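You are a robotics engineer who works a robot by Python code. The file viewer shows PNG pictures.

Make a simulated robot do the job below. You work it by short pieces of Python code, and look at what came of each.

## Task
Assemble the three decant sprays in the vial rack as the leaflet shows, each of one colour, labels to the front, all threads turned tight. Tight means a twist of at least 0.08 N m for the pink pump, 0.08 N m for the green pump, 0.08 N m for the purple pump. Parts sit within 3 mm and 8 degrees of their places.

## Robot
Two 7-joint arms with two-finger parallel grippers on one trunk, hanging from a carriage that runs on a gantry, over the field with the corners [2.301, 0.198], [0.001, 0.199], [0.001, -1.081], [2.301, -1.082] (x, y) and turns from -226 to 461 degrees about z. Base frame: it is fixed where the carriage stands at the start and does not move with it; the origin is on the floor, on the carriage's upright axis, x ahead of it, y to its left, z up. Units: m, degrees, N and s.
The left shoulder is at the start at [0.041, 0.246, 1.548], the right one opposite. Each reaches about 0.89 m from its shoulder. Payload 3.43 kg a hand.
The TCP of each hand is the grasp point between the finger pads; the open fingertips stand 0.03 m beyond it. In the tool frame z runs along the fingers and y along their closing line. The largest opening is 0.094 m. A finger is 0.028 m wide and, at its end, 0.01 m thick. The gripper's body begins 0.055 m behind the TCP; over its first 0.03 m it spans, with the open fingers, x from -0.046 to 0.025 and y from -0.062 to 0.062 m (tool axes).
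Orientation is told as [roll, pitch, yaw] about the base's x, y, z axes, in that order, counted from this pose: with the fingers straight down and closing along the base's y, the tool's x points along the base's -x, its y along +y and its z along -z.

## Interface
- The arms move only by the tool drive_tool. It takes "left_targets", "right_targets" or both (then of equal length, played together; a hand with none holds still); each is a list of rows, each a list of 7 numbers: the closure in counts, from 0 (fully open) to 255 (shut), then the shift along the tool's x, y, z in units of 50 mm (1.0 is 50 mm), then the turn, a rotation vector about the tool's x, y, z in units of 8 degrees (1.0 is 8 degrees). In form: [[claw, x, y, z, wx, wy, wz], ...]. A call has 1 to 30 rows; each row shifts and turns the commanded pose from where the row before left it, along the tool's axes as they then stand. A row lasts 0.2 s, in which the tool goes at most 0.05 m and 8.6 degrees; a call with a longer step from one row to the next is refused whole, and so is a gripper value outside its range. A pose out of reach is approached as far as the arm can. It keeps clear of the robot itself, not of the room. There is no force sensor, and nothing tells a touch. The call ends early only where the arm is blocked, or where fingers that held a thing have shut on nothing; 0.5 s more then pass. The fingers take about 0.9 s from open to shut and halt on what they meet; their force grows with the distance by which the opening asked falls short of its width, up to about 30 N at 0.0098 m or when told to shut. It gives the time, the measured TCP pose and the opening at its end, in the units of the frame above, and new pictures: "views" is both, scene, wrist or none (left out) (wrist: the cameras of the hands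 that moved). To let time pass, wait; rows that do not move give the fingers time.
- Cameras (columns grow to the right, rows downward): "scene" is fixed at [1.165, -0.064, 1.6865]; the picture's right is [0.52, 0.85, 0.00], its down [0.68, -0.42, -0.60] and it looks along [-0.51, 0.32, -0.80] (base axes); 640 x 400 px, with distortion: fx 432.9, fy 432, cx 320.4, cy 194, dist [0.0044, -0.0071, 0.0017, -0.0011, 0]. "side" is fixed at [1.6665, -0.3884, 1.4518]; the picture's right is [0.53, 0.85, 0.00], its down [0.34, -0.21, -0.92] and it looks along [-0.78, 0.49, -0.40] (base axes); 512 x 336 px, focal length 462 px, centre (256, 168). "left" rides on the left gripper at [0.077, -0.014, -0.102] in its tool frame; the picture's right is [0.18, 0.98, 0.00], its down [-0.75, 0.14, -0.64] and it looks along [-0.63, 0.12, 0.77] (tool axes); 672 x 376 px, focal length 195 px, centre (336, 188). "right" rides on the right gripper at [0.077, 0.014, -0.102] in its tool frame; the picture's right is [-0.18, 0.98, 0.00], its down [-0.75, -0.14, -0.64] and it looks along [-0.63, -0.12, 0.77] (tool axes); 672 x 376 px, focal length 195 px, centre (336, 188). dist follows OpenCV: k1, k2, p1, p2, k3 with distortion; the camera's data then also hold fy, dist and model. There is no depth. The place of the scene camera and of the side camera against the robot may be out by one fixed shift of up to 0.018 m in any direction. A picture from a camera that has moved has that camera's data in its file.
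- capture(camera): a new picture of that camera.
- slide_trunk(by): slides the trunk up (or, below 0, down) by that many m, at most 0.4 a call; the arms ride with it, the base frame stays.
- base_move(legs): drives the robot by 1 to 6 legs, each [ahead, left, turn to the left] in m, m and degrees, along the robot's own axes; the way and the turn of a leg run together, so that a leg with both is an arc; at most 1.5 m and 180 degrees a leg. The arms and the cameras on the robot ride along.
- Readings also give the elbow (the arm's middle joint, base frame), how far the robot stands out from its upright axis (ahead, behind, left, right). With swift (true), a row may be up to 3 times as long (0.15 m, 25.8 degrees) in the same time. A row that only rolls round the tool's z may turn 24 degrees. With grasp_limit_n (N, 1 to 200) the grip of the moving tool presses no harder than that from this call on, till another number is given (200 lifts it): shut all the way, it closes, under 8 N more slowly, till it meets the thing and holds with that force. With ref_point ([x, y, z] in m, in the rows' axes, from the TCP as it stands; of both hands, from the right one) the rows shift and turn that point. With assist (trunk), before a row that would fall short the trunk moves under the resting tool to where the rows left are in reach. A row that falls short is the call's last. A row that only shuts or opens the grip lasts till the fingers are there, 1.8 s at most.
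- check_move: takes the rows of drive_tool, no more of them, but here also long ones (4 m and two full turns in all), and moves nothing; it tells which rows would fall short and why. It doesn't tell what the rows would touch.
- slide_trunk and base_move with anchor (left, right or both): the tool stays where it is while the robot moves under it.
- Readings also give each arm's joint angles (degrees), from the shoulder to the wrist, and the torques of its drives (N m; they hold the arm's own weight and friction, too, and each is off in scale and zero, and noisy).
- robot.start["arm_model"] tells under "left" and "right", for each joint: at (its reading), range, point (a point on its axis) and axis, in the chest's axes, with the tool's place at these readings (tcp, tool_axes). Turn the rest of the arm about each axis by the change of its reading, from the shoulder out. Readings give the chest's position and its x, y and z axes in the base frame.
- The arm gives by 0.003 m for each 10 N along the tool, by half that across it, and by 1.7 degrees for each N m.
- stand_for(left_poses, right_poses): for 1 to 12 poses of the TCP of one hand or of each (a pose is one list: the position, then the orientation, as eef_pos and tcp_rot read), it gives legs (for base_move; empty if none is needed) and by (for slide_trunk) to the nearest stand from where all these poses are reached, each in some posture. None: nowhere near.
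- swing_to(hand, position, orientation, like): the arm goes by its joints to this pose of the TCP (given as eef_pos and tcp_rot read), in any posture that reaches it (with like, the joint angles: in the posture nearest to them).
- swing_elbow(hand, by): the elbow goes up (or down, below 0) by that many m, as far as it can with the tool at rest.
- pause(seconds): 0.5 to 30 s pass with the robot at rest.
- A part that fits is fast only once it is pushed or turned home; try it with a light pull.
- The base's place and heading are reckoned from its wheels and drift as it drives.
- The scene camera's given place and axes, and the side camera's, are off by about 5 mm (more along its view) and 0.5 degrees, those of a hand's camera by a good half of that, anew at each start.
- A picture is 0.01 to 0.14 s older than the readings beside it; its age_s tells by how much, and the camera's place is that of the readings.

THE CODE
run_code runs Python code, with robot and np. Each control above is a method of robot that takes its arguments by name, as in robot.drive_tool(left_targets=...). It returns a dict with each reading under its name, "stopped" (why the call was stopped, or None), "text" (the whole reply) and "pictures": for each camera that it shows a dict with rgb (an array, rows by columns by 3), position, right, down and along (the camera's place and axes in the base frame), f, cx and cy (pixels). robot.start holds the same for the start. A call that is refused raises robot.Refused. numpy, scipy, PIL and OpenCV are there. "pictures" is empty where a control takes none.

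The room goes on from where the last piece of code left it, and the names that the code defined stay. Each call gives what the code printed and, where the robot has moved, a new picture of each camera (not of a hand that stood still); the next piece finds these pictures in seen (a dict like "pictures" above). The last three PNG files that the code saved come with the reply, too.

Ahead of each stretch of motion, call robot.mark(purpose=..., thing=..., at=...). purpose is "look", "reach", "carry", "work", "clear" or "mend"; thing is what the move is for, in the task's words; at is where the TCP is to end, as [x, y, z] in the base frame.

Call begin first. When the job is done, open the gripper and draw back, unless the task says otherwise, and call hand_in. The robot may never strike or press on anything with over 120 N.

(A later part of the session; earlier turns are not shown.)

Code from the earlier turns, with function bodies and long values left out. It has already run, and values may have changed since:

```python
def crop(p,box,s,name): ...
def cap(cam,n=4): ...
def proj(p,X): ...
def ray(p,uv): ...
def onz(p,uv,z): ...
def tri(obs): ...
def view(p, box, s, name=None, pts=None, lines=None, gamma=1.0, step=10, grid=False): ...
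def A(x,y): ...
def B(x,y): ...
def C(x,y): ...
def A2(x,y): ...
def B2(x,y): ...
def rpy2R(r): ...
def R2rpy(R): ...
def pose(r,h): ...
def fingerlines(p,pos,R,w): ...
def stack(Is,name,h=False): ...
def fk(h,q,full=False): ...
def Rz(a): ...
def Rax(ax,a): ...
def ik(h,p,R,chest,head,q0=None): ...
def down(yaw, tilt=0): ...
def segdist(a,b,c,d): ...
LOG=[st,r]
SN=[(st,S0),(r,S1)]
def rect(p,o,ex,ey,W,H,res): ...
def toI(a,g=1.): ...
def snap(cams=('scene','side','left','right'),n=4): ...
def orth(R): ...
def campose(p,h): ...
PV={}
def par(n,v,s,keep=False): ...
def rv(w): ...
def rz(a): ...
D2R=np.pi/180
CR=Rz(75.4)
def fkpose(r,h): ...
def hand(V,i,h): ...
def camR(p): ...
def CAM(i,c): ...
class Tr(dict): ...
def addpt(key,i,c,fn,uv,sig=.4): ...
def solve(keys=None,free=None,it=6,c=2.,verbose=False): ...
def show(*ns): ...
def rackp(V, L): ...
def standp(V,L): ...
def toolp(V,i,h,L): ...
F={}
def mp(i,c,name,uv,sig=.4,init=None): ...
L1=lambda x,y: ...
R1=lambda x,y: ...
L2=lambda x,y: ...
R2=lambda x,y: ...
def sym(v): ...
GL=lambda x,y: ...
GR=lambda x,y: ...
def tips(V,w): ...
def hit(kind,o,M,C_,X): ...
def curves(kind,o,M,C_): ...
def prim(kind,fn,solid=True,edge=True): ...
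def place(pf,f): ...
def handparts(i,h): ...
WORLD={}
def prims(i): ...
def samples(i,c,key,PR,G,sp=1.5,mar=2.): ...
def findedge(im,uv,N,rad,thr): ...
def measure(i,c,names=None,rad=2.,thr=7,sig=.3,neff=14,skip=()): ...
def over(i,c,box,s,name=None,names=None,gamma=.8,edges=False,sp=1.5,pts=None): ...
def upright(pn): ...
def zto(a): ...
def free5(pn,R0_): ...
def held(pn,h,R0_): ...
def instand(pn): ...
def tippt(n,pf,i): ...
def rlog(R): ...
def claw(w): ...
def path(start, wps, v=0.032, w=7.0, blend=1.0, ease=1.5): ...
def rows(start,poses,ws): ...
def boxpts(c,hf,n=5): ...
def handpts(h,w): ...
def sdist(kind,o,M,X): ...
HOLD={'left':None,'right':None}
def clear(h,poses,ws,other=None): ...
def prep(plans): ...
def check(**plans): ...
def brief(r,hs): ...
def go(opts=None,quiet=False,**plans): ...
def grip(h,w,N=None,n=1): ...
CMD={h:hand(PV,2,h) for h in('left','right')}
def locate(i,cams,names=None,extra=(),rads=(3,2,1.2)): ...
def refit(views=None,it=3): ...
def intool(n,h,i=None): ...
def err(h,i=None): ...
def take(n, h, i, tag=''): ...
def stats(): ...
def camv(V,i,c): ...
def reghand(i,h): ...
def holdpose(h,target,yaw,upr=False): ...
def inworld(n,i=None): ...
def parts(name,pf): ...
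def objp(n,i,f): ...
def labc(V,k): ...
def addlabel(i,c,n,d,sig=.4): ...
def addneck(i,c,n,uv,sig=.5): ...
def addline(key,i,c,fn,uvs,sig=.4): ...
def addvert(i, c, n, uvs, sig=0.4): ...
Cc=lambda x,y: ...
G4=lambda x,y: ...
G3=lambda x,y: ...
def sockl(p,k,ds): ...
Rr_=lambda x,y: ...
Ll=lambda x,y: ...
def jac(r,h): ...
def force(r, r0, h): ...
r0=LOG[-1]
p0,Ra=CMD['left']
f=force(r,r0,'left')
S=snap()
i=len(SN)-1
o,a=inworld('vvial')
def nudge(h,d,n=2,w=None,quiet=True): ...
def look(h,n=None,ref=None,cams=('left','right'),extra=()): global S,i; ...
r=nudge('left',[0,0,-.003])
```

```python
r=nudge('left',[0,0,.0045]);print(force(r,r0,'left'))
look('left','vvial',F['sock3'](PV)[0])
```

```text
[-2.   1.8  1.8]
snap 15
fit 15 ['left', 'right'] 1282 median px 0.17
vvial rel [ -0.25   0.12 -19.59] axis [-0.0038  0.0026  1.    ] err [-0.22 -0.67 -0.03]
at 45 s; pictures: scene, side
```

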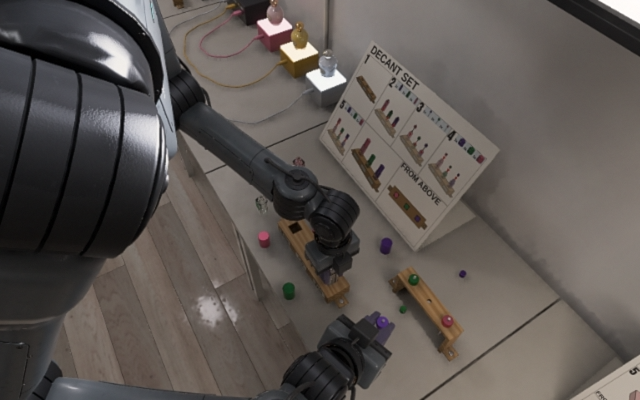

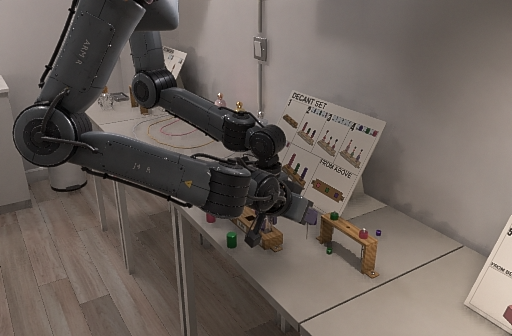

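```python
r=nudge('left',[0,0,.0008],1);print(force(r,r0,'left'))
look('left','vvial',F['sock3'](PV)[0])
```

```text
[-2.1  1.   2.5]
snap 16
fit 16 ['left', 'right'] 1282 median px 0.18
vvial rel [ -0.55   0.19 -19.35] axis [-0.0021  0.0016  1.    ] err [-0.39 -0.66 -0.59]
at 45 s; pictures: scene, side
```

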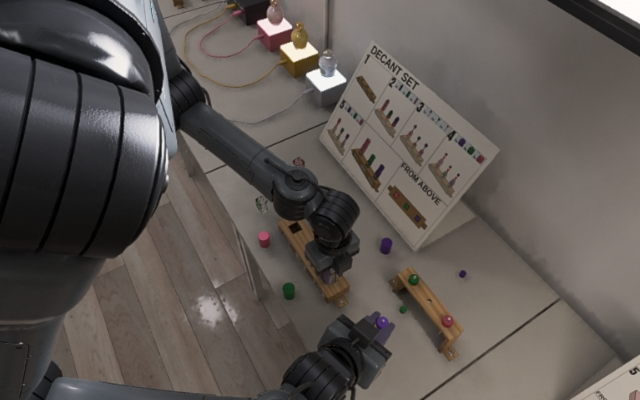

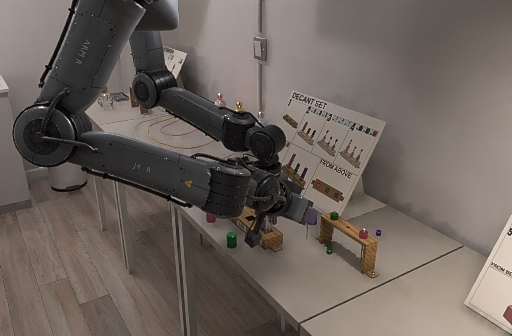

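```python
r=nudge('left',[0,0,-.0022],1);print(force(r,r0,'left'))
robot.mark(purpose='clear',thing='purple vial',at=(CMD['left'][0]+[0,0,.05]).tolist())
grip('left',.044)
par('sockz',.0103,.0004)
def insock(pn): return lambda V,i:(np.array([V[pn][0],V[pn][1],V['tz'][0]+V['sockz'][0]]),rz(V[pn][2]))
SK=[F['sock%d'%k](PV)[0] for k in(1,2,3)]
par('vvial1',np.r_[SK[2][:2],0],[.0006,.0006,.02]);WORLD['vvial']=insock('vvial1');HOLD['left']=None
og=inworld('gvial')[0];Rp=down(np.degrees(PV['gvial0'][2]));pp_=og+[0,0,.030+.03];p0=CMD['left'][0]
plL=path(CMD['left'],[(p0+[0,0,.055],down(0),.02),(pp_+[.01,0,.06],Rp),(pp_+[0,0,.036],Rp,.02)])
c=check(left=(plL+[(pp_,Rp)],.044));assert 'every row' in c['text']
robot.mark(purpose='reach',thing='green vial',at=pp_.tolist())
go(left=(plL,.044))
S=snap();i=len(SN)-1;locate(i,['left','right'])
print(intool('gvial','left'),err('left'))
stack([over(i,'left',(300,95,370,175),10,sp=3,gamma=1),view(S['left'],(300,95,370,175),10)],'a.png',True)
stack([over(i,'right',(465,0,535,80),9,sp=3,gamma=1),over(i,'left',(inworld('pvial')[0]+[0,0,.045],(55,45)),8,sp=3,gamma=1)],'b.png',True)
```

```text
[-1.7  1.7 -1.2]
left t 46.6 pos [0.8351 0.1743 0.8771] [-0.2, 0.0, 0.1] eef-cmd [-1.5 -0.   0.3] fk-cmd [-1.1  0.5  1.4] rot [-0.2 -0.   0.1] w 0.0443 
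   q [0.4, -1.9, -52.0, 80.1, 5.3, -81.8, -28.6] tau [7.21, -8.78, -0.47, 8.87, -0.01, -0.07, 0.03] trunk 0.06
{"left joints allow a turn about the tool's z of": [290.0, -60.0]}
rows 15
left clearance {'rack': (21.8, 0), 'vvial': (9.6, 0), 'gvial': (10.8, 14)}
every row is in reach
left t 49.7 pos [0.5877 0.1399 0.8962] [0.1, 0.0, 3.1] eef-cmd [-0.4  1.8 -0.3] fk-cmd [-0.2  0.7 -0. ] rot [ 0.1   0.01 -0.  ] w 0.0443 
   q [-33.9, 15.7, -24.2, 113.9, 6.4, -76.7, -50.0] tau [-1.0, 0.9, -0.41, 8.82, -0.02, -0.15, 0.02] trunk 0.06
{"left joints allow a turn about the tool's z of": [270.0, -120.0]}
snap 17
fit 17 ['left', 'right'] 908 median px 0.17
(array([-0.0006, -0.0012,  0.0952]), array([ 0.0014,  0.0019, -1.    ])) [-0.0005  0.001  -0.0008]
at 50 s; pictures: scene, left, side, a.png, b.png
```

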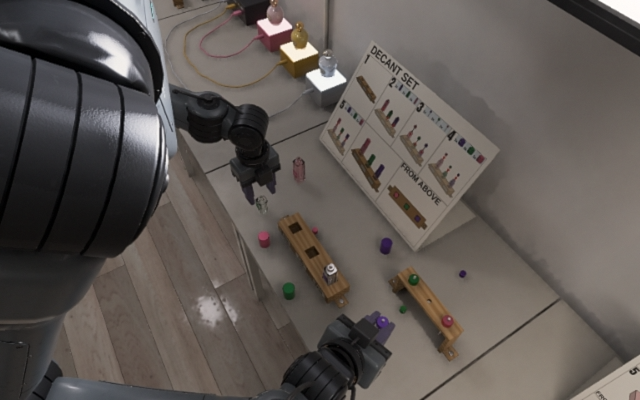

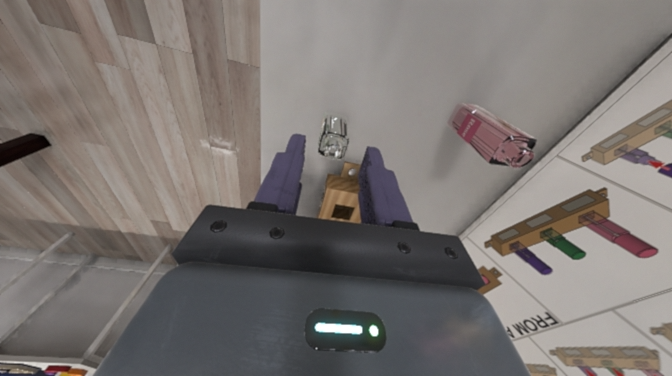

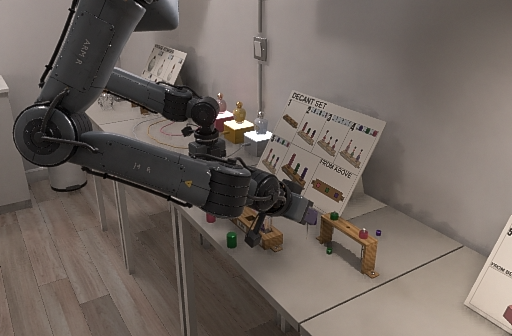

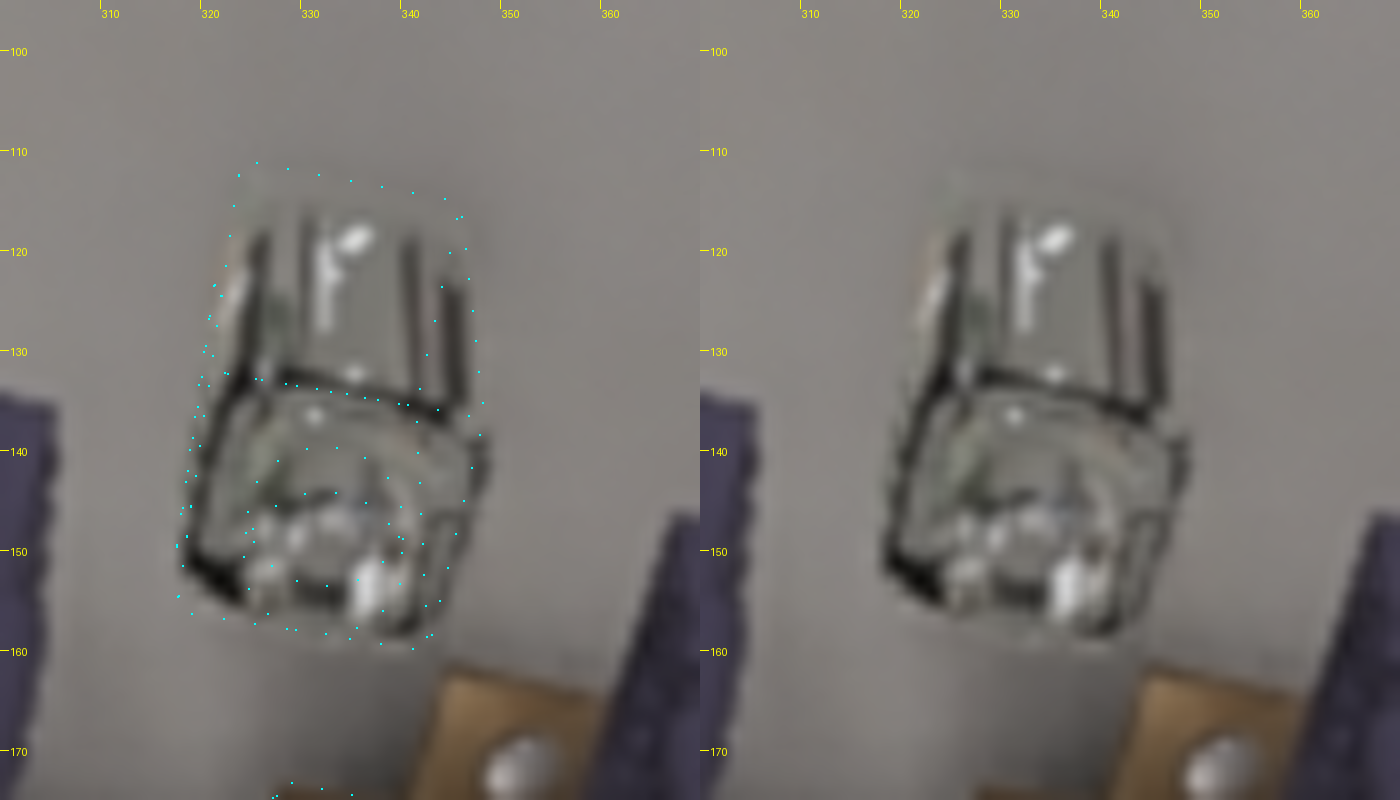

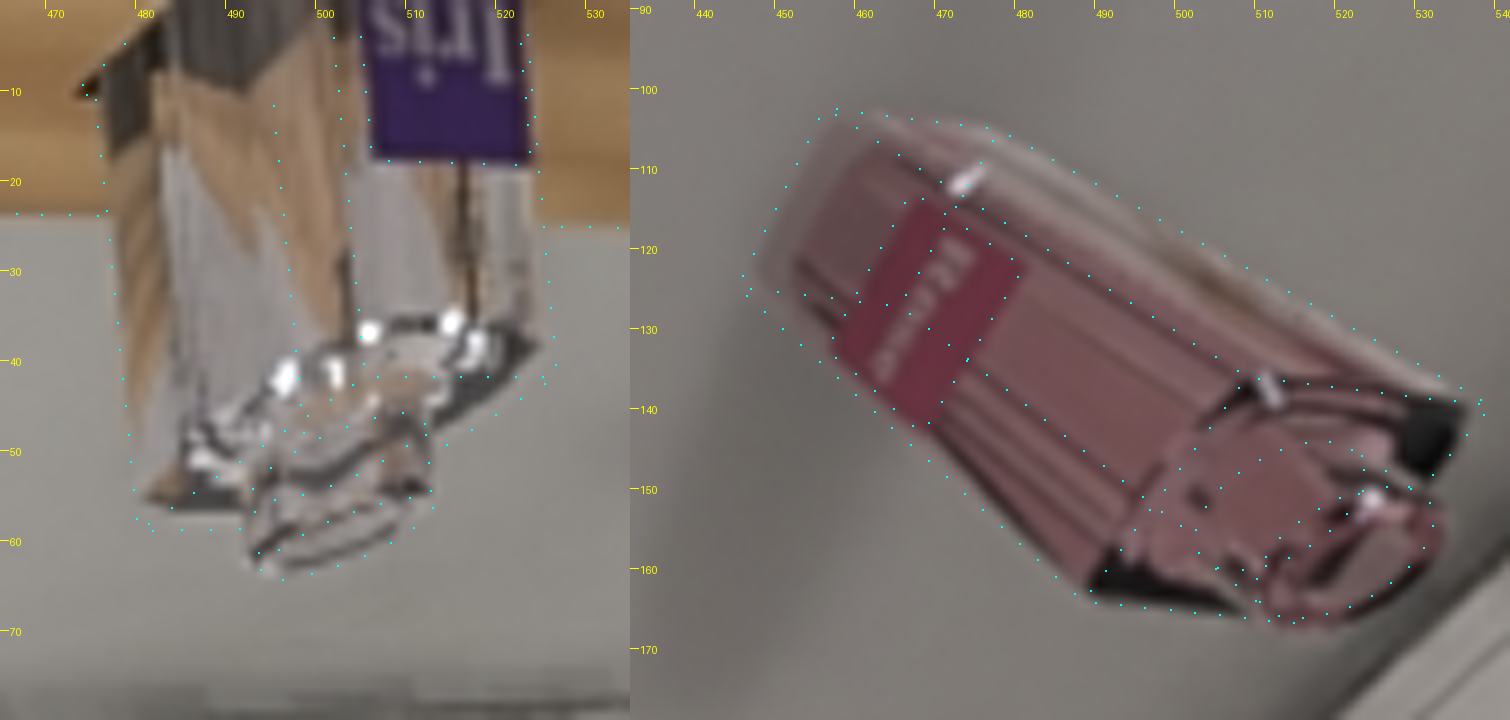

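```python
def addcorner(i,c,n,uvs,sig=.6):
    for j,uv in enumerate(uvs):
        fs=[objp(n,i,lambda V,a=a,b=b:[a*V['vial'][0]/2,b*V['vial'][0]/2,V['vh'+n[0]][0]]) for a in(1,-1) for b in(1,-1)]
        addpt(n+'c%d'%j,i,c,min(fs,key=lambda f:np.linalg.norm(proj(CAM(i,c),f(PV))[0]-uv)),uv,sig)
X=lambda x,y:(465+x/9,y/9);Y=lambda x,y:(432+(x-630)/8,89+y/8);Z=lambda x,y:(300+x/10,95+y/10)
addcorner(i,'right','vvial',[X(142,497),X(542,345)]);addneck(i,'right','vvial',X(340,526),.4);addlabel(i,'right','vvial',dict(TL=X(534,167),TR=X(371,159)))
addcorner(i,'left','pvial',[Y(1468,403),Y(1087,598)]);addneck(i,'left','pvial',Y(1355,562),.4)
addcorner(i,'left','gvial',[Z(490,437),Z(412,640),Z(180,585)]);addneck(i,'left','gvial',Z(329,566),.6)
addcorner(4,'right','gvial',[G4(890,1262)],1.)
solve(it=3,c=2.5);show('vial','pvial0','gvial0','vvial1','vhp','vhg','vhv','sockz')
og=inworld('gvial')[0];Rp=down(np.degrees(PV['gvial0'][2]));pp_=og+[0,0,.030+.03]-err('left')
go(left=(path(CMD['left'],[(pp_,Rp,.016)]),.044),quiet=True)
grip('left',0,N=15)
S=snap();i=len(SN)-1;take('gvial','left',i)
SK=[F['sock%d'%k](PV)[0] for k in(1,2,3)]
pa,Ra=holdpose('left',SK[1]+[0,.0008,.005],0,True);p0=CMD['left'][0]
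plL=path(CMD['left'],[(p0+[0,0,.048],Rp,.02),(pa+[-.012,-.002,.016],Ra),(pa,Ra,.012)])
c=check(left=(plL,0));assert 'every row' in c['text']
robot.mark(purpose='carry',thing='green vial',at=(pa-[0,0,.025]).tolist())
go(left=(plL,0))
S=snap();i=len(SN)-1;locate(i,['left','right'])
o,a=inworld('gvial');print('bottom',o-SK[1],a,err('left'),R2rpy(hand(PV,i,'left')[1]))
stack([over(i,'left',(295,100,380,200),9,sp=3,gamma=.8),over(i,'right',(525,0,605,100),9,sp=3,gamma=1)],'a.png',True)
```

```text
vial [22.2  6.5 10.3] +- [0.1 1.  0.3]
pvial0 [549.  262.4 118.5] +- [0.3 0.3 4.6]
gvial0 [588.2 138.2  30.9] +- [ 0.3  0.3 14. ]
vvial1 [835.6 173.   -1.3] +- [0.4 0.3 6.7]
vhp [73.4] +- [0.5]
vhg [47.8] +- [0.3]
vhv [60.9] +- [0.3]
sockz [10.1] +- [0.3]
left t 52.6 pos [0.5898 0.1367 0.861 ] [0.1, 0.1, 1.7] eef-cmd [ 1.3 -0.5 -0.4] fk-cmd [ 0.1 -0.8 -0. ] rot [ 0.1   0.1  -0.07] w 0.0234 
   q [-32.1, 14.7, -24.5, 107.0, 5.1, -72.0, -50.2] tau [-1.54, -0.54, -0.14, 8.2, -0.13, 0.01, 0.03] trunk 0.06
{"left joints allow a turn about the tool's z of": [260.0, -90.0]}
snap 18
fit 18 ['left'] 93 median px 0.16
before closing [0.0006 0.0017 0.0601]
fit 18 ['left'] 93 median px 0.16
gvial_in [ 0.6  0.  60.1  0.   0. ] +- [0. 0. 0. 0. 0.]
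(array([ 0.0006, -0.    ,  0.0601]), array([ 0.,  0., -1.]))
rows 12
left clearance {'held-table': (5.5, 0), 'held-rack': (5.0, 11)}
every row is in reach
left t 55.5 pos [0.7615 0.1742 0.8937] [-0.2, 0.1, 0.0] eef-cmd [ 0.2  0.1 -1.4] fk-cmd [-0.5 -0.2 -0.4] rot [-0.2  0.1  0. ] w 0.0234 
   q [-7.4, 6.9, -47.8, 94.8, 10.0, -84.8, -37.3] tau [4.5, -5.11, -0.18, 9.56, -0.07, 0.04, -0.03] trunk 0.06
{"left joints allow a turn about the tool's z of": [290.0, -130.0]}
snap 19
fit 19 ['left', 'right'] 1239 median px 0.17
bottom [-0.0002  0.0003  0.0038] [0.0011 0.0014 1.    ] [-0.0002 -0.0004 -0.0012] [-0.0791  0.0655 -0.1148]
at 55 s; pictures: scene, left, side, a.png
```

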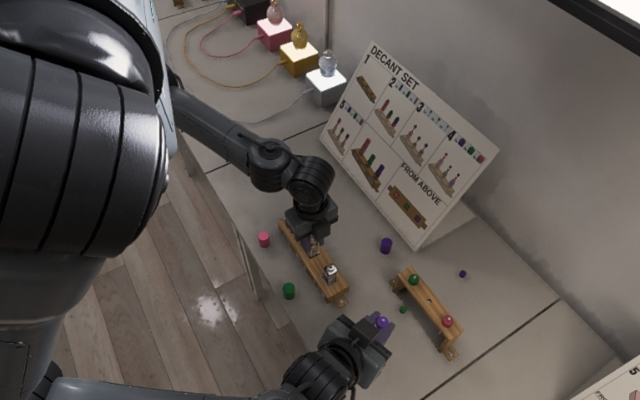

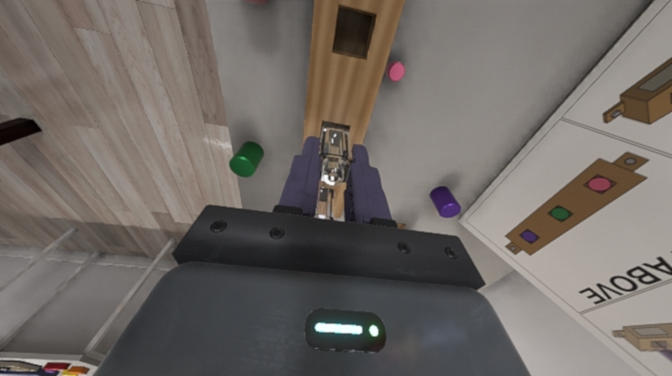

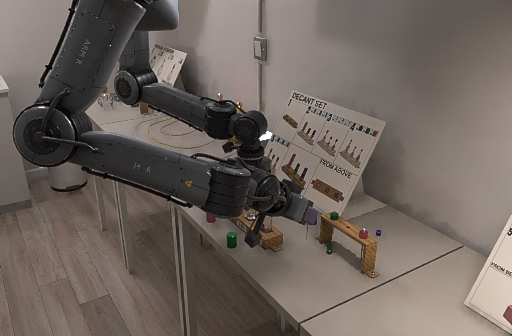

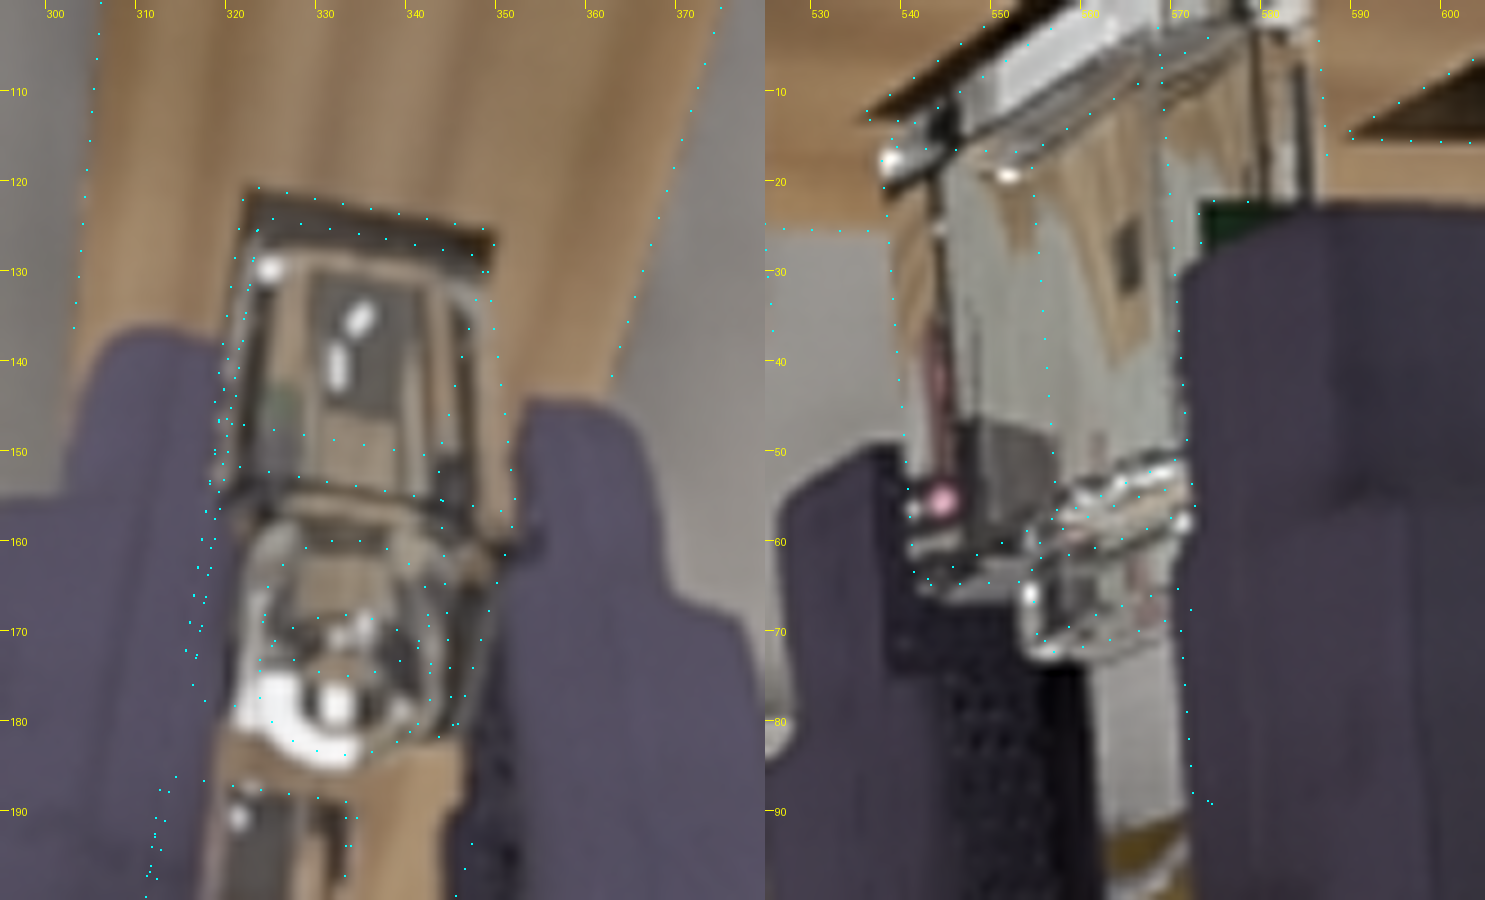

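```python
def seatvial(n,k,name,dxy):
    h='left';r0=LOG[-1];p0,Ra=CMD[h];z=inworld(n)[0][2]-SK[k][2];d=np.r_[dxy,0]
    r=go(quiet=True,left=(path(CMD[h],[(p0+d+[0,0,-(z-.002)],Ra,.003),(p0+d+[0,0,-z-.005],Ra,.004)],blend=.5),0));f=force(r,r0,h);print('entered',f)
    assert f[2]>-7
    robot.mark(purpose='work',thing=name,at=(p0+d+[0,0,-z-.02]).tolist())
    r=go(quiet=True,left=(path(CMD[h],[(p0+d+[0,0,-z-.019],Ra,.006),(p0+d+[0,0,-z-.0235],Ra,.002)],blend=.5),0));print('pressed',force(r,r0,h))
    look(h,n,SK[k]);return r0
r0=seatvial('gvial',1,'green vial',[0,-.0003])
```

```text
entered [-0.  -0.2 -1. ]
pressed [  2.    1.7 -11.1]
snap 20
fit 20 ['left', 'right'] 1169 median px 0.18
gvial rel [ -1.24  -0.41 -19.52] axis [0.0013 0.0008 1.    ] err [-1.16 -0.86  2.81]
at 58 s; pictures: scene, left, side
```

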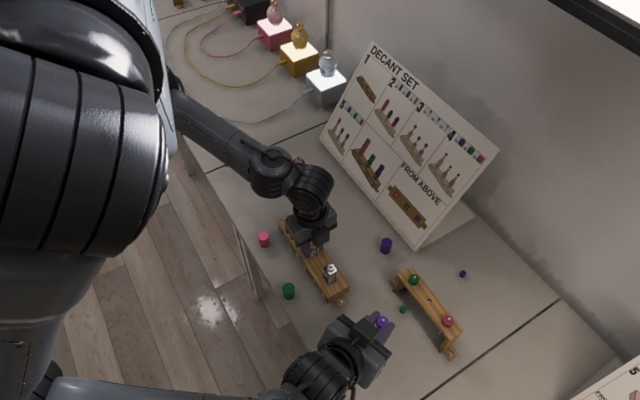

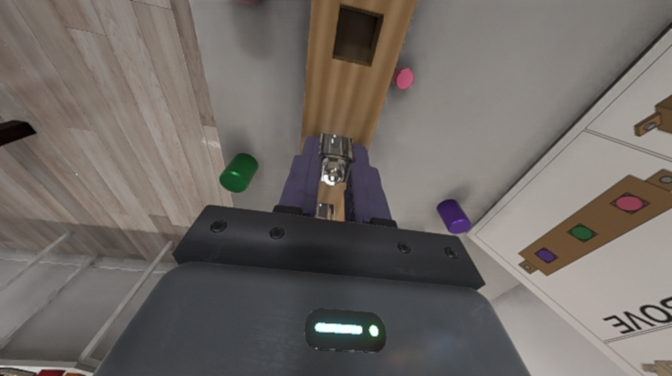

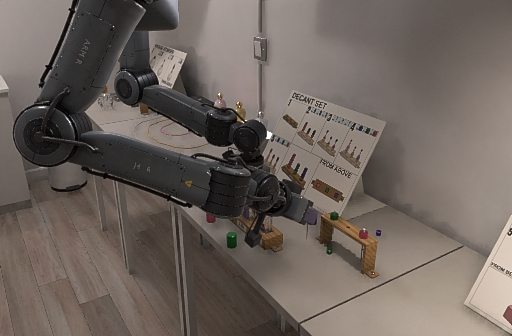

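```python
r=nudge('left',[.0005,0,.0056]);print(force(r,r0,'left'))
look('left','gvial',SK[1])
```

```text
[1.  0.1 0.6]
snap 21
fit 21 ['left', 'right'] 1196 median px 0.2
gvial rel [ -0.43  -0.01 -18.37] axis [0.0055 0.0008 1.    ] err [-0.6  -0.46 -1.64]
at 59 s; pictures: scene, side
```

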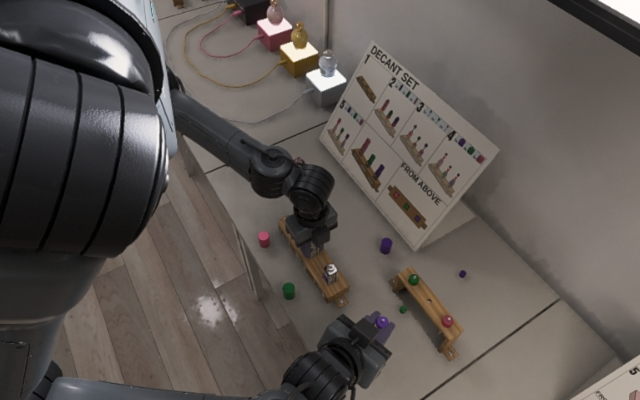

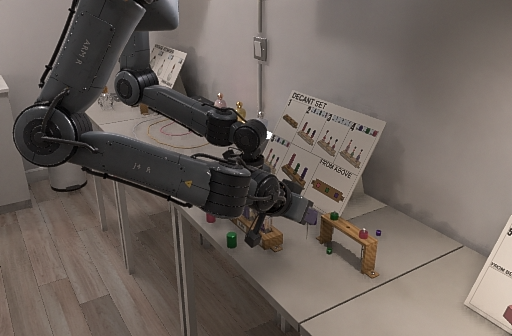

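```python
r=nudge('left',[0,0,-.0095],3);print(force(r,r0,'left'))
look('left','gvial',SK[1]);I1=over(i,'right',(525,0,605,70),8,sp=3,gamma=1)
r=nudge('left',[0,0,.0092],2);print(force(r,r0,'left'))
look('left','gvial',SK[1]);stack([I1,over(i,'right',(525,0,605,70),8,sp=3,gamma=1)],'a.png',True)
```

```text
[  5.8   3.8 -22.6]
snap 22
fit 22 ['left', 'right'] 1196 median px 0.21
gvial rel [ -0.32   0.4  -19.59] axis [0.0039 0.0029 1.    ] err [-0.59  0.07  6.64]
[ 0.4 -0.2 -0.5]
snap 23
fit 23 ['left', 'right'] 1196 median px 0.2
gvial rel [ -0.18   0.35 -18.69] axis [0.0036 0.0009 1.    ] err [-0.47 -0.1  -1.66]
at 60 s; pictures: scene, side, a.png
```

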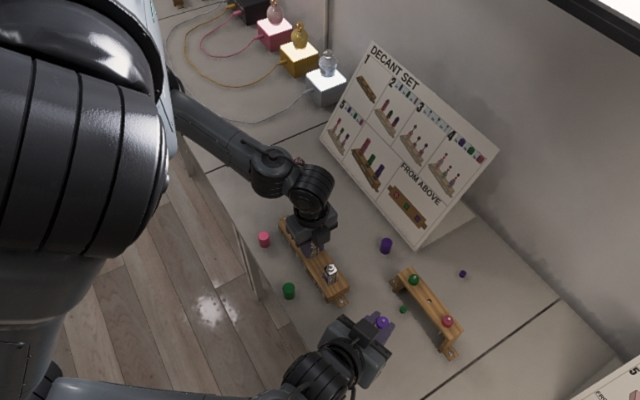

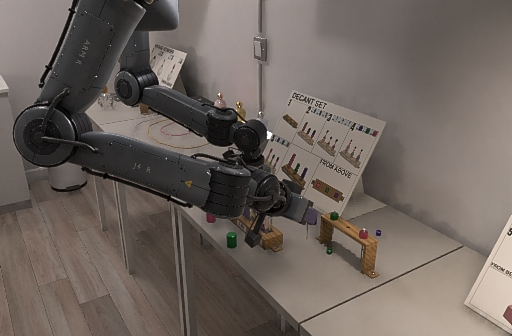

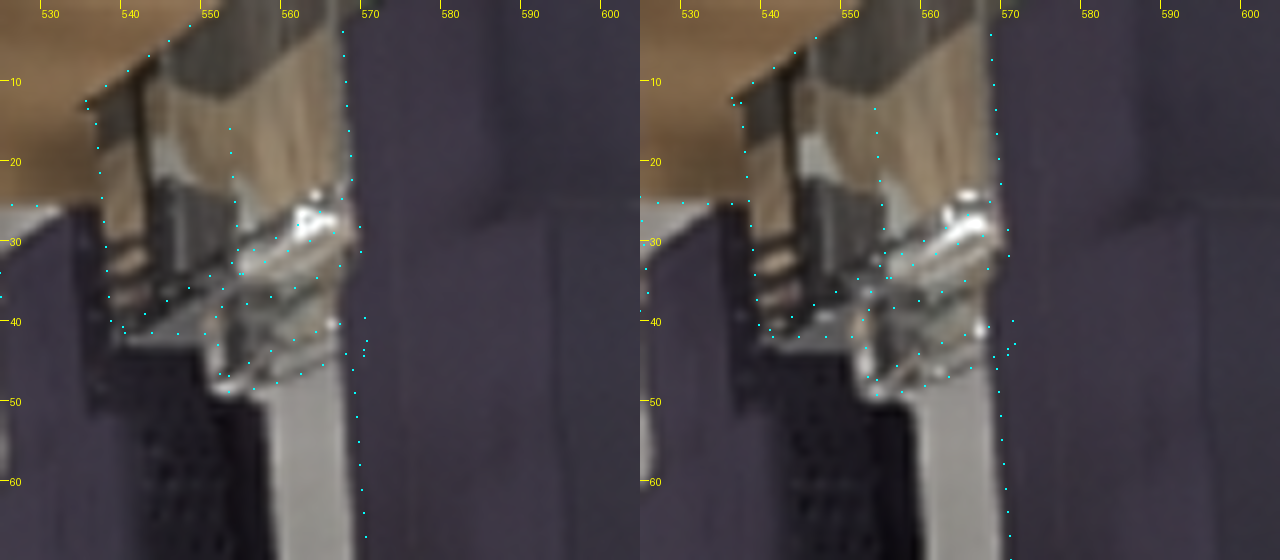

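```python
nudge('left',[0,-.0003,-.0015],1)
robot.mark(purpose='clear',thing='green vial',at=(CMD['left'][0]+[0,0,.05]).tolist())
grip('left',.044)
par('gvial1',np.r_[SK[1][:2],0],[.0006,.0006,.02]);WORLD['gvial']=insock('gvial1');HOLD['left']=None
op=inworld('pvial')[0];Rp=down(np.degrees(PV['pvial0'][2]));pp_=op+[0,0,.048+.03];p0=CMD['left'][0]
plL=path(CMD['left'],[(p0+[0,0,.05],down(0),.02),(pp_+[.01,-.004,.06],Rp),(pp_+[0,0,.04],Rp,.02)])
c=check(left=(plL+[(pp_,Rp)],.044));assert 'every row' in c['text']
robot.mark(purpose='reach',thing='pink vial',at=pp_.tolist())
go(left=(plL,.044))
S=snap();i=len(SN)-1;locate(i,['left','right'])
print(intool('pvial','left'),err('left'))
stack([over(i,'left',(300,95,370,175),9,sp=3,gamma=1),over(i,'right',(525,0,605,70),10,sp=3,gamma=1)],'a.png',True)
```

```text
left t 61.7 pos [0.7609 0.1727 0.8715] [-0.1, 0.1, -0.1] eef-cmd [-0.9 -0.8 -0. ] fk-cmd [-0.4  0.3  0.2] rot [-0.1  0.1 -0.1] w 0.0445 
   q [-7.3, 5.8, -47.0, 90.3, 9.1, -81.1, -37.2] tau [4.44, -5.23, -0.22, 8.8, -0.08, -0.04, -0.01] trunk 0.06
{"left joints allow a turn about the tool's z of": [280.0, -100.0]}
rows 14
left clearance {'rack': (16.6, 0), 'gvial': (10.7, 0), 'pvial': (10.9, 13)}
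every row is in reach
left t 64.8 pos [0.551  0.2636 0.92  ] [0.1, 0.0, 6.8] eef-cmd [2.  1.2 1.5] fk-cmd [-0.1  0.8  0.3] rot [0.1  0.01 0.01] w 0.0445 
   q [-22.7, 1.1, -2.1, 109.0, -1.5, -86.2, -64.8] tau [3.21, 0.48, 0.01, 9.19, 0.0, -0.03, 0.03] trunk 0.06
{"left joints allow a turn about the tool's z of": [180.0, -310.0]}
snap 24
fit 24 ['left', 'right'] 917 median px 0.16
(array([ 0.0004, -0.0006,  0.1182]), array([ 0.0051,  0.0043, -1.    ])) [0.001  0.0002 0.0002]
at 65 s; pictures: scene, left, side, a.png
```

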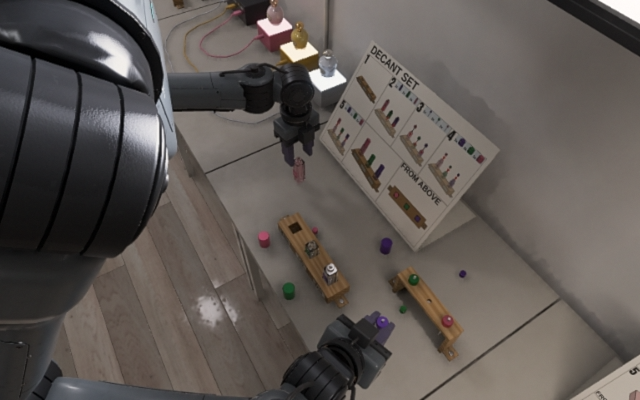

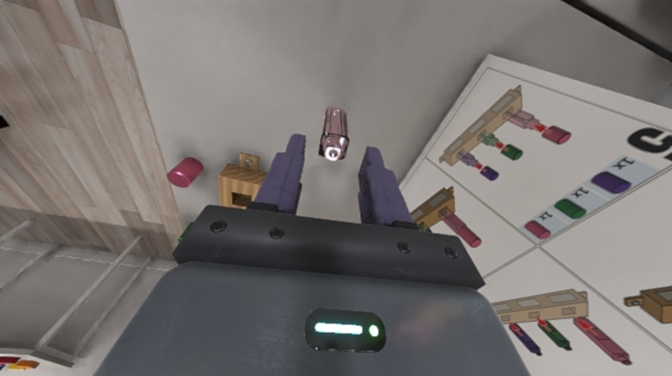

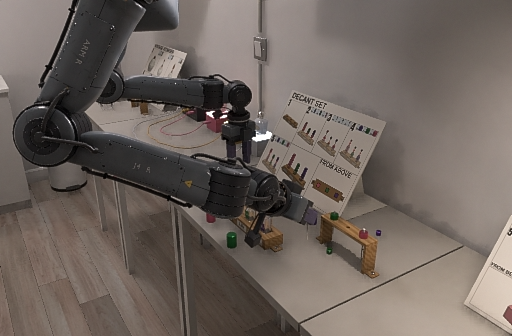

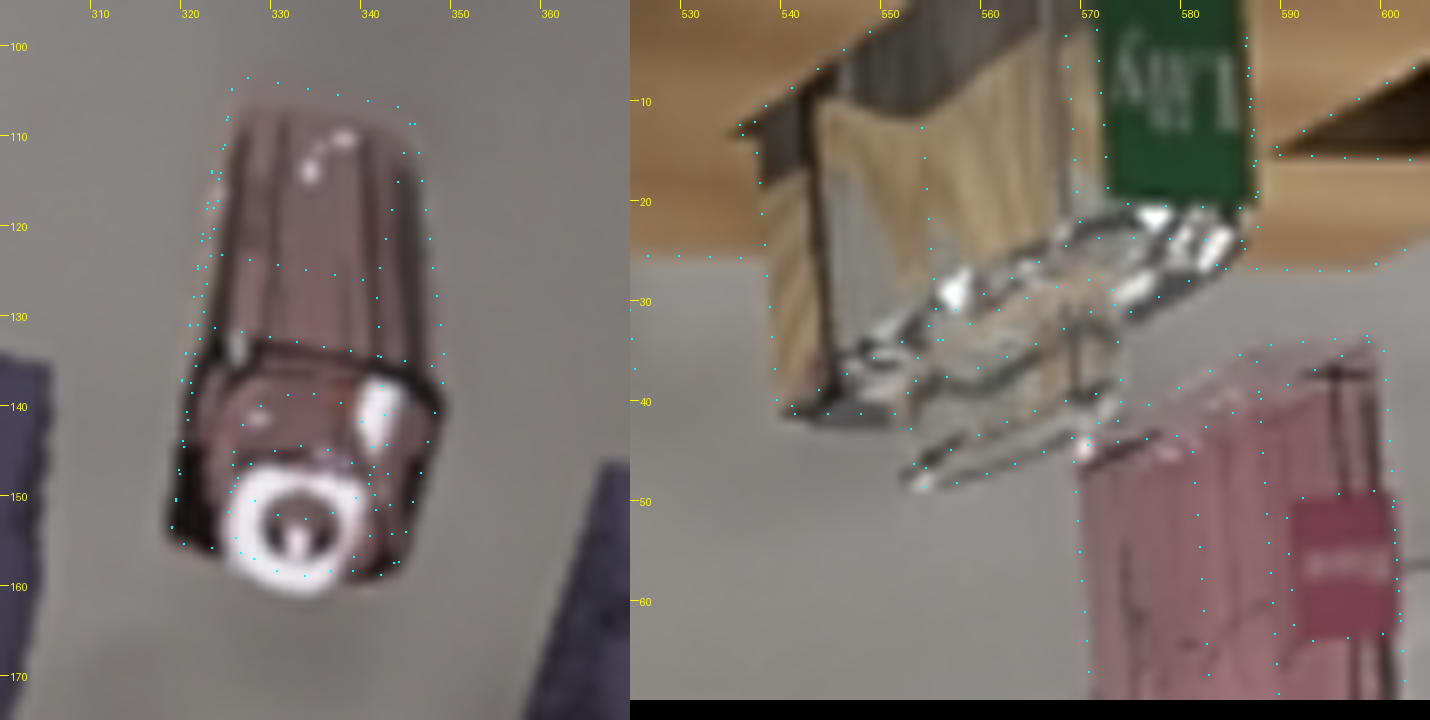

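```python
addneck(i,'left','pvial',(300+298/9,95+526/9),.25);addneck(i,'right','gvial',(525+38.2,44.9),.5)
addcorner(i,'left','pvial',[(300+165/9,95+543/9),(300+452/9,95+392/9)])
solve(it=2,c=2.5);show('pvial0','gvial1','vhp','vhg','vial')
op=inworld('pvial')[0];Rp=down(np.degrees(PV['pvial0'][2]));pp_=op+[0,0,.048+.03]-err('left')*.6
go(left=(path(CMD['left'],[(pp_,Rp,.016)]),.044),quiet=True)
grip('left',0,N=15)
S=snap();i=len(SN)-1;take('pvial','left',i)
SK=[F['sock%d'%k](PV)[0] for k in(1,2,3)]
pa,Ra=holdpose('left',SK[0]+[0,.0003,.005],0,True);p0=CMD['left'][0]
plL=path(CMD['left'],[(p0+[0,0,.046],Rp,.02),(pa+[-.010,.006,.016],Ra),(pa,Ra,.012)])
c=check(left=(plL,0));assert 'every row' in c['text']
robot.mark(purpose='carry',thing='pink vial',at=(pa-[0,0,.025]).tolist())
go(left=(plL,0))
S=snap();i=len(SN)-1;locate(i,['left','right'])
o,a=inworld('pvial');print('bottom',o-SK[0],a,err('left'),R2rpy(hand(PV,i,'left')[1]))
stack([over(i,'left',(295,100,380,200),9,sp=3,gamma=.8),over(i,'right',(580,0,660,110),8,sp=3,gamma=1)],'a.png',True)
```

```text
pvial0 [549.2 262.3 113. ] +- [0.2 0.2 4.1]
gvial1 [760.9 173.4   2.7] +- [0.4 0.2 6.1]
vhp [73.7] +- [0.4]
vhg [47.7] +- [0.3]
vial [22.2  6.5 10.4] +- [0.1 1.  0.3]
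left t 67.7 pos [0.5485 0.2629 0.8785] [0.1, 0.1, 6.3] eef-cmd [-0.4  0.8 -0.1] fk-cmd [0.3 0.  0.3] rot [ 0.09  0.11 -0.17] w 0.0282 
   q [-21.5, 1.4, -2.4, 101.7, -1.9, -80.0, -64.5] tau [3.43, 0.46, 0.09, 8.61, -0.11, -0.04, -0.01] trunk 0.06
{"left joints allow a turn about the tool's z of": [220.0, -100.0]}
snap 25
fit 25 ['left'] 106 median px 0.12
before closing [-0.0005  0.0001  0.0776]
fit 25 ['left'] 107 median px 0.12
pvial_in [-0.5  0.  77.6  0.   0. ] +- [-0.  0.  0.  0.  0.]
(array([-0.0005, -0.    ,  0.0776]), array([ 0.,  0., -1.]))
rows 11
left clearance {'held-table': (5.4, 0), 'held-rack': (5.0, 10)}
every row is in reach
left t 70.4 pos [0.6841 0.1734 0.9115] [0.0, -0.2, -0.3] eef-cmd [-1.2 -0.2 -1.2] fk-cmd [-0.5 -0.8 -0.6] rot [-0.  -0.2 -0.3] w 0.0281 
   q [-17.3, 13.1, -37.6, 107.1, 4.6, -85.5, -40.7] tau [2.22, -3.06, 0.13, 9.18, -0.18, 0.03, -0.05] trunk 0.06
{"left joints allow a turn about the tool's z of": [280.0, -290.0]}
snap 26
fit 26 ['left', 'right'] 1060 median px 0.19
bottom [0.0004 0.0001 0.0049] [-0.0037  0.002   1.    ] [ 0.0001 -0.     -0.0001] [-0.1146 -0.2121 -0.1409]
at 70 s; pictures: scene, left, side, a.png
```

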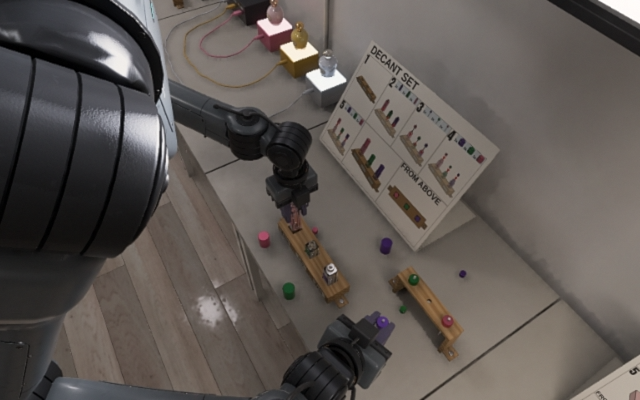

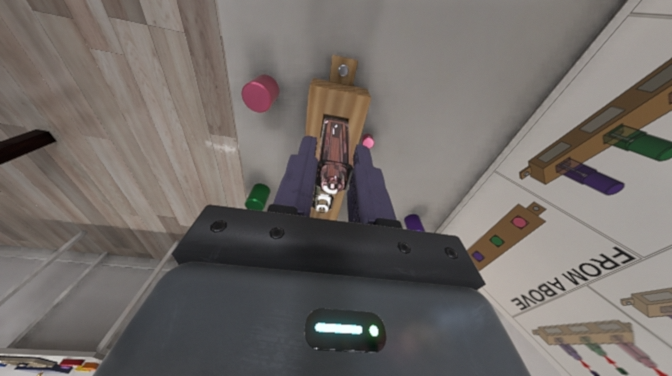

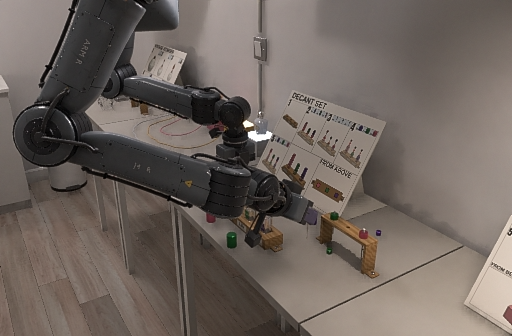

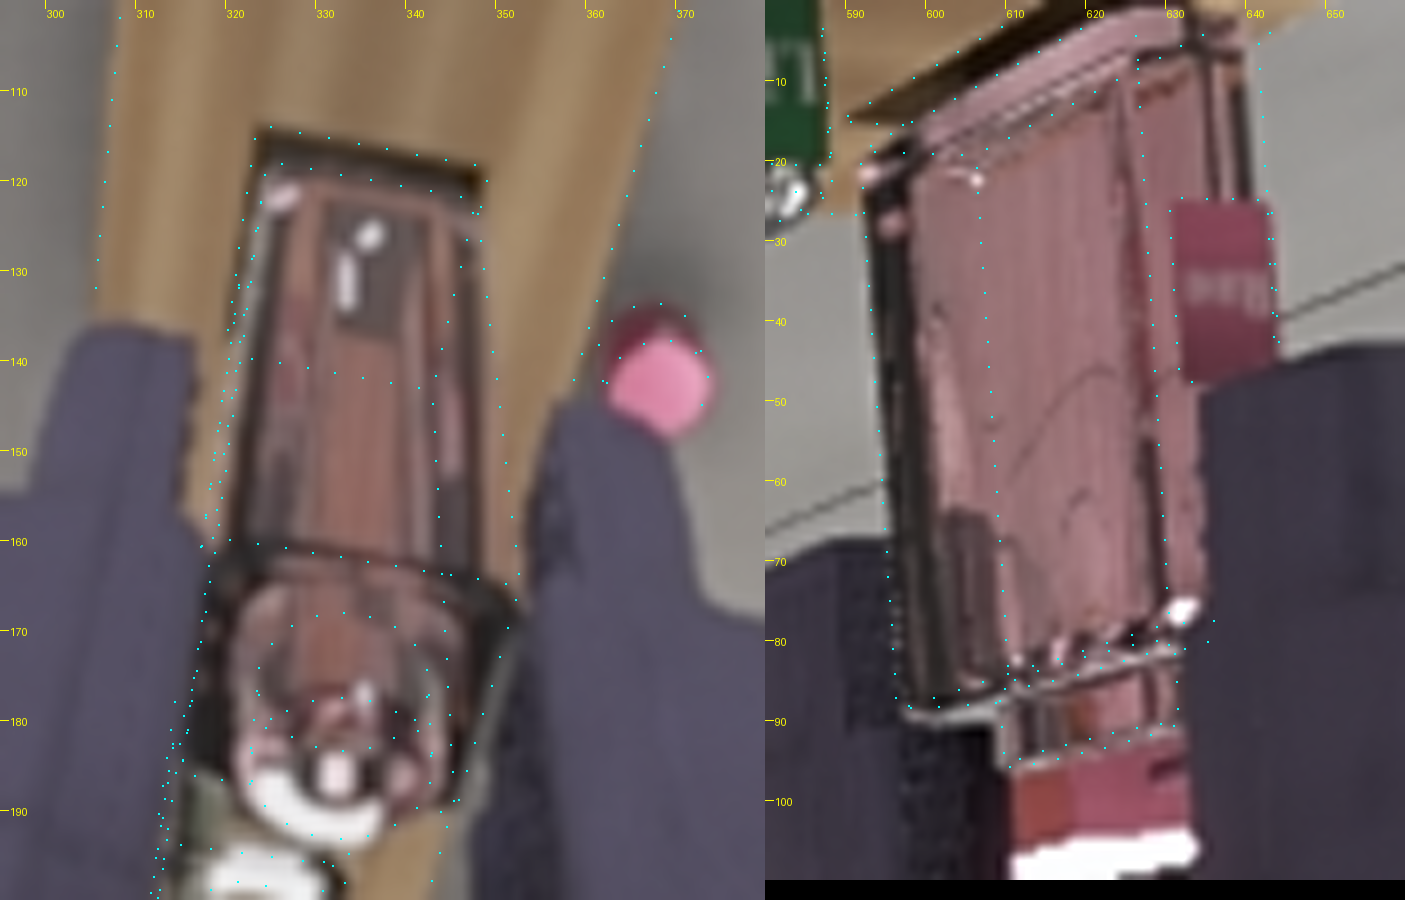

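```python
h='left';r0=LOG[-1];p0,Ra=CMD[h];z=inworld('pvial')[0][2]-SK[0][2];d=np.array([-.0004,0,0])
r=go(quiet=True,left=(path(CMD[h],[(p0+d+[0,0,-(z-.002)],Ra,.003),(p0+d+[0,0,-z-.005],Ra,.004)],blend=.5),0));f=force(r,r0,h);print('entered',f)
assert f[2]>-6
r=go(left=(path(CMD[h],[(p0+d+[0,0,-z-.019],Ra,.006),(p0+d+[0,0,-z-.021],Ra,.002)],blend=.5),0));print('down',force(r,r0,h))
look(h,'pvial',SK[0])
stack([over(i,'left',(295,100,380,200),7,sp=3,gamma=.8),over(i,'right',(580,0,660,100),7,sp=3,gamma=1)],'a.png',True)
```

```text
entered [-0.6  0.3 -0. ]
left t 72.6 pos [0.6849 0.1727 0.8876] [0.0, -0.1, -0.2] eef-cmd [-0.  -0.9  0.8] fk-cmd [-0.  -0.6  1.3] rot [-0.  -0.1 -0.2] w 0.0281 
   q [-16.6, 12.6, -37.8, 102.6, 4.4, -81.9, -40.4] tau [2.51, -2.2, 0.27, 7.26, -0.13, 0.01, -0.02] trunk 0.06
{"left joints allow a turn about the tool's z of": [280.0, -130.0]}
down [-0.3  0.7 -4.9]
snap 27
fit 27 ['left', 'right'] 999 median px 0.19
pvial rel [ -0.07  -0.33 -19.56] axis [ 0.0017 -0.0027  1.    ] err [ 0.46 -0.83  1.32]
at 73 s; pictures: scene, left, side, a.png
```

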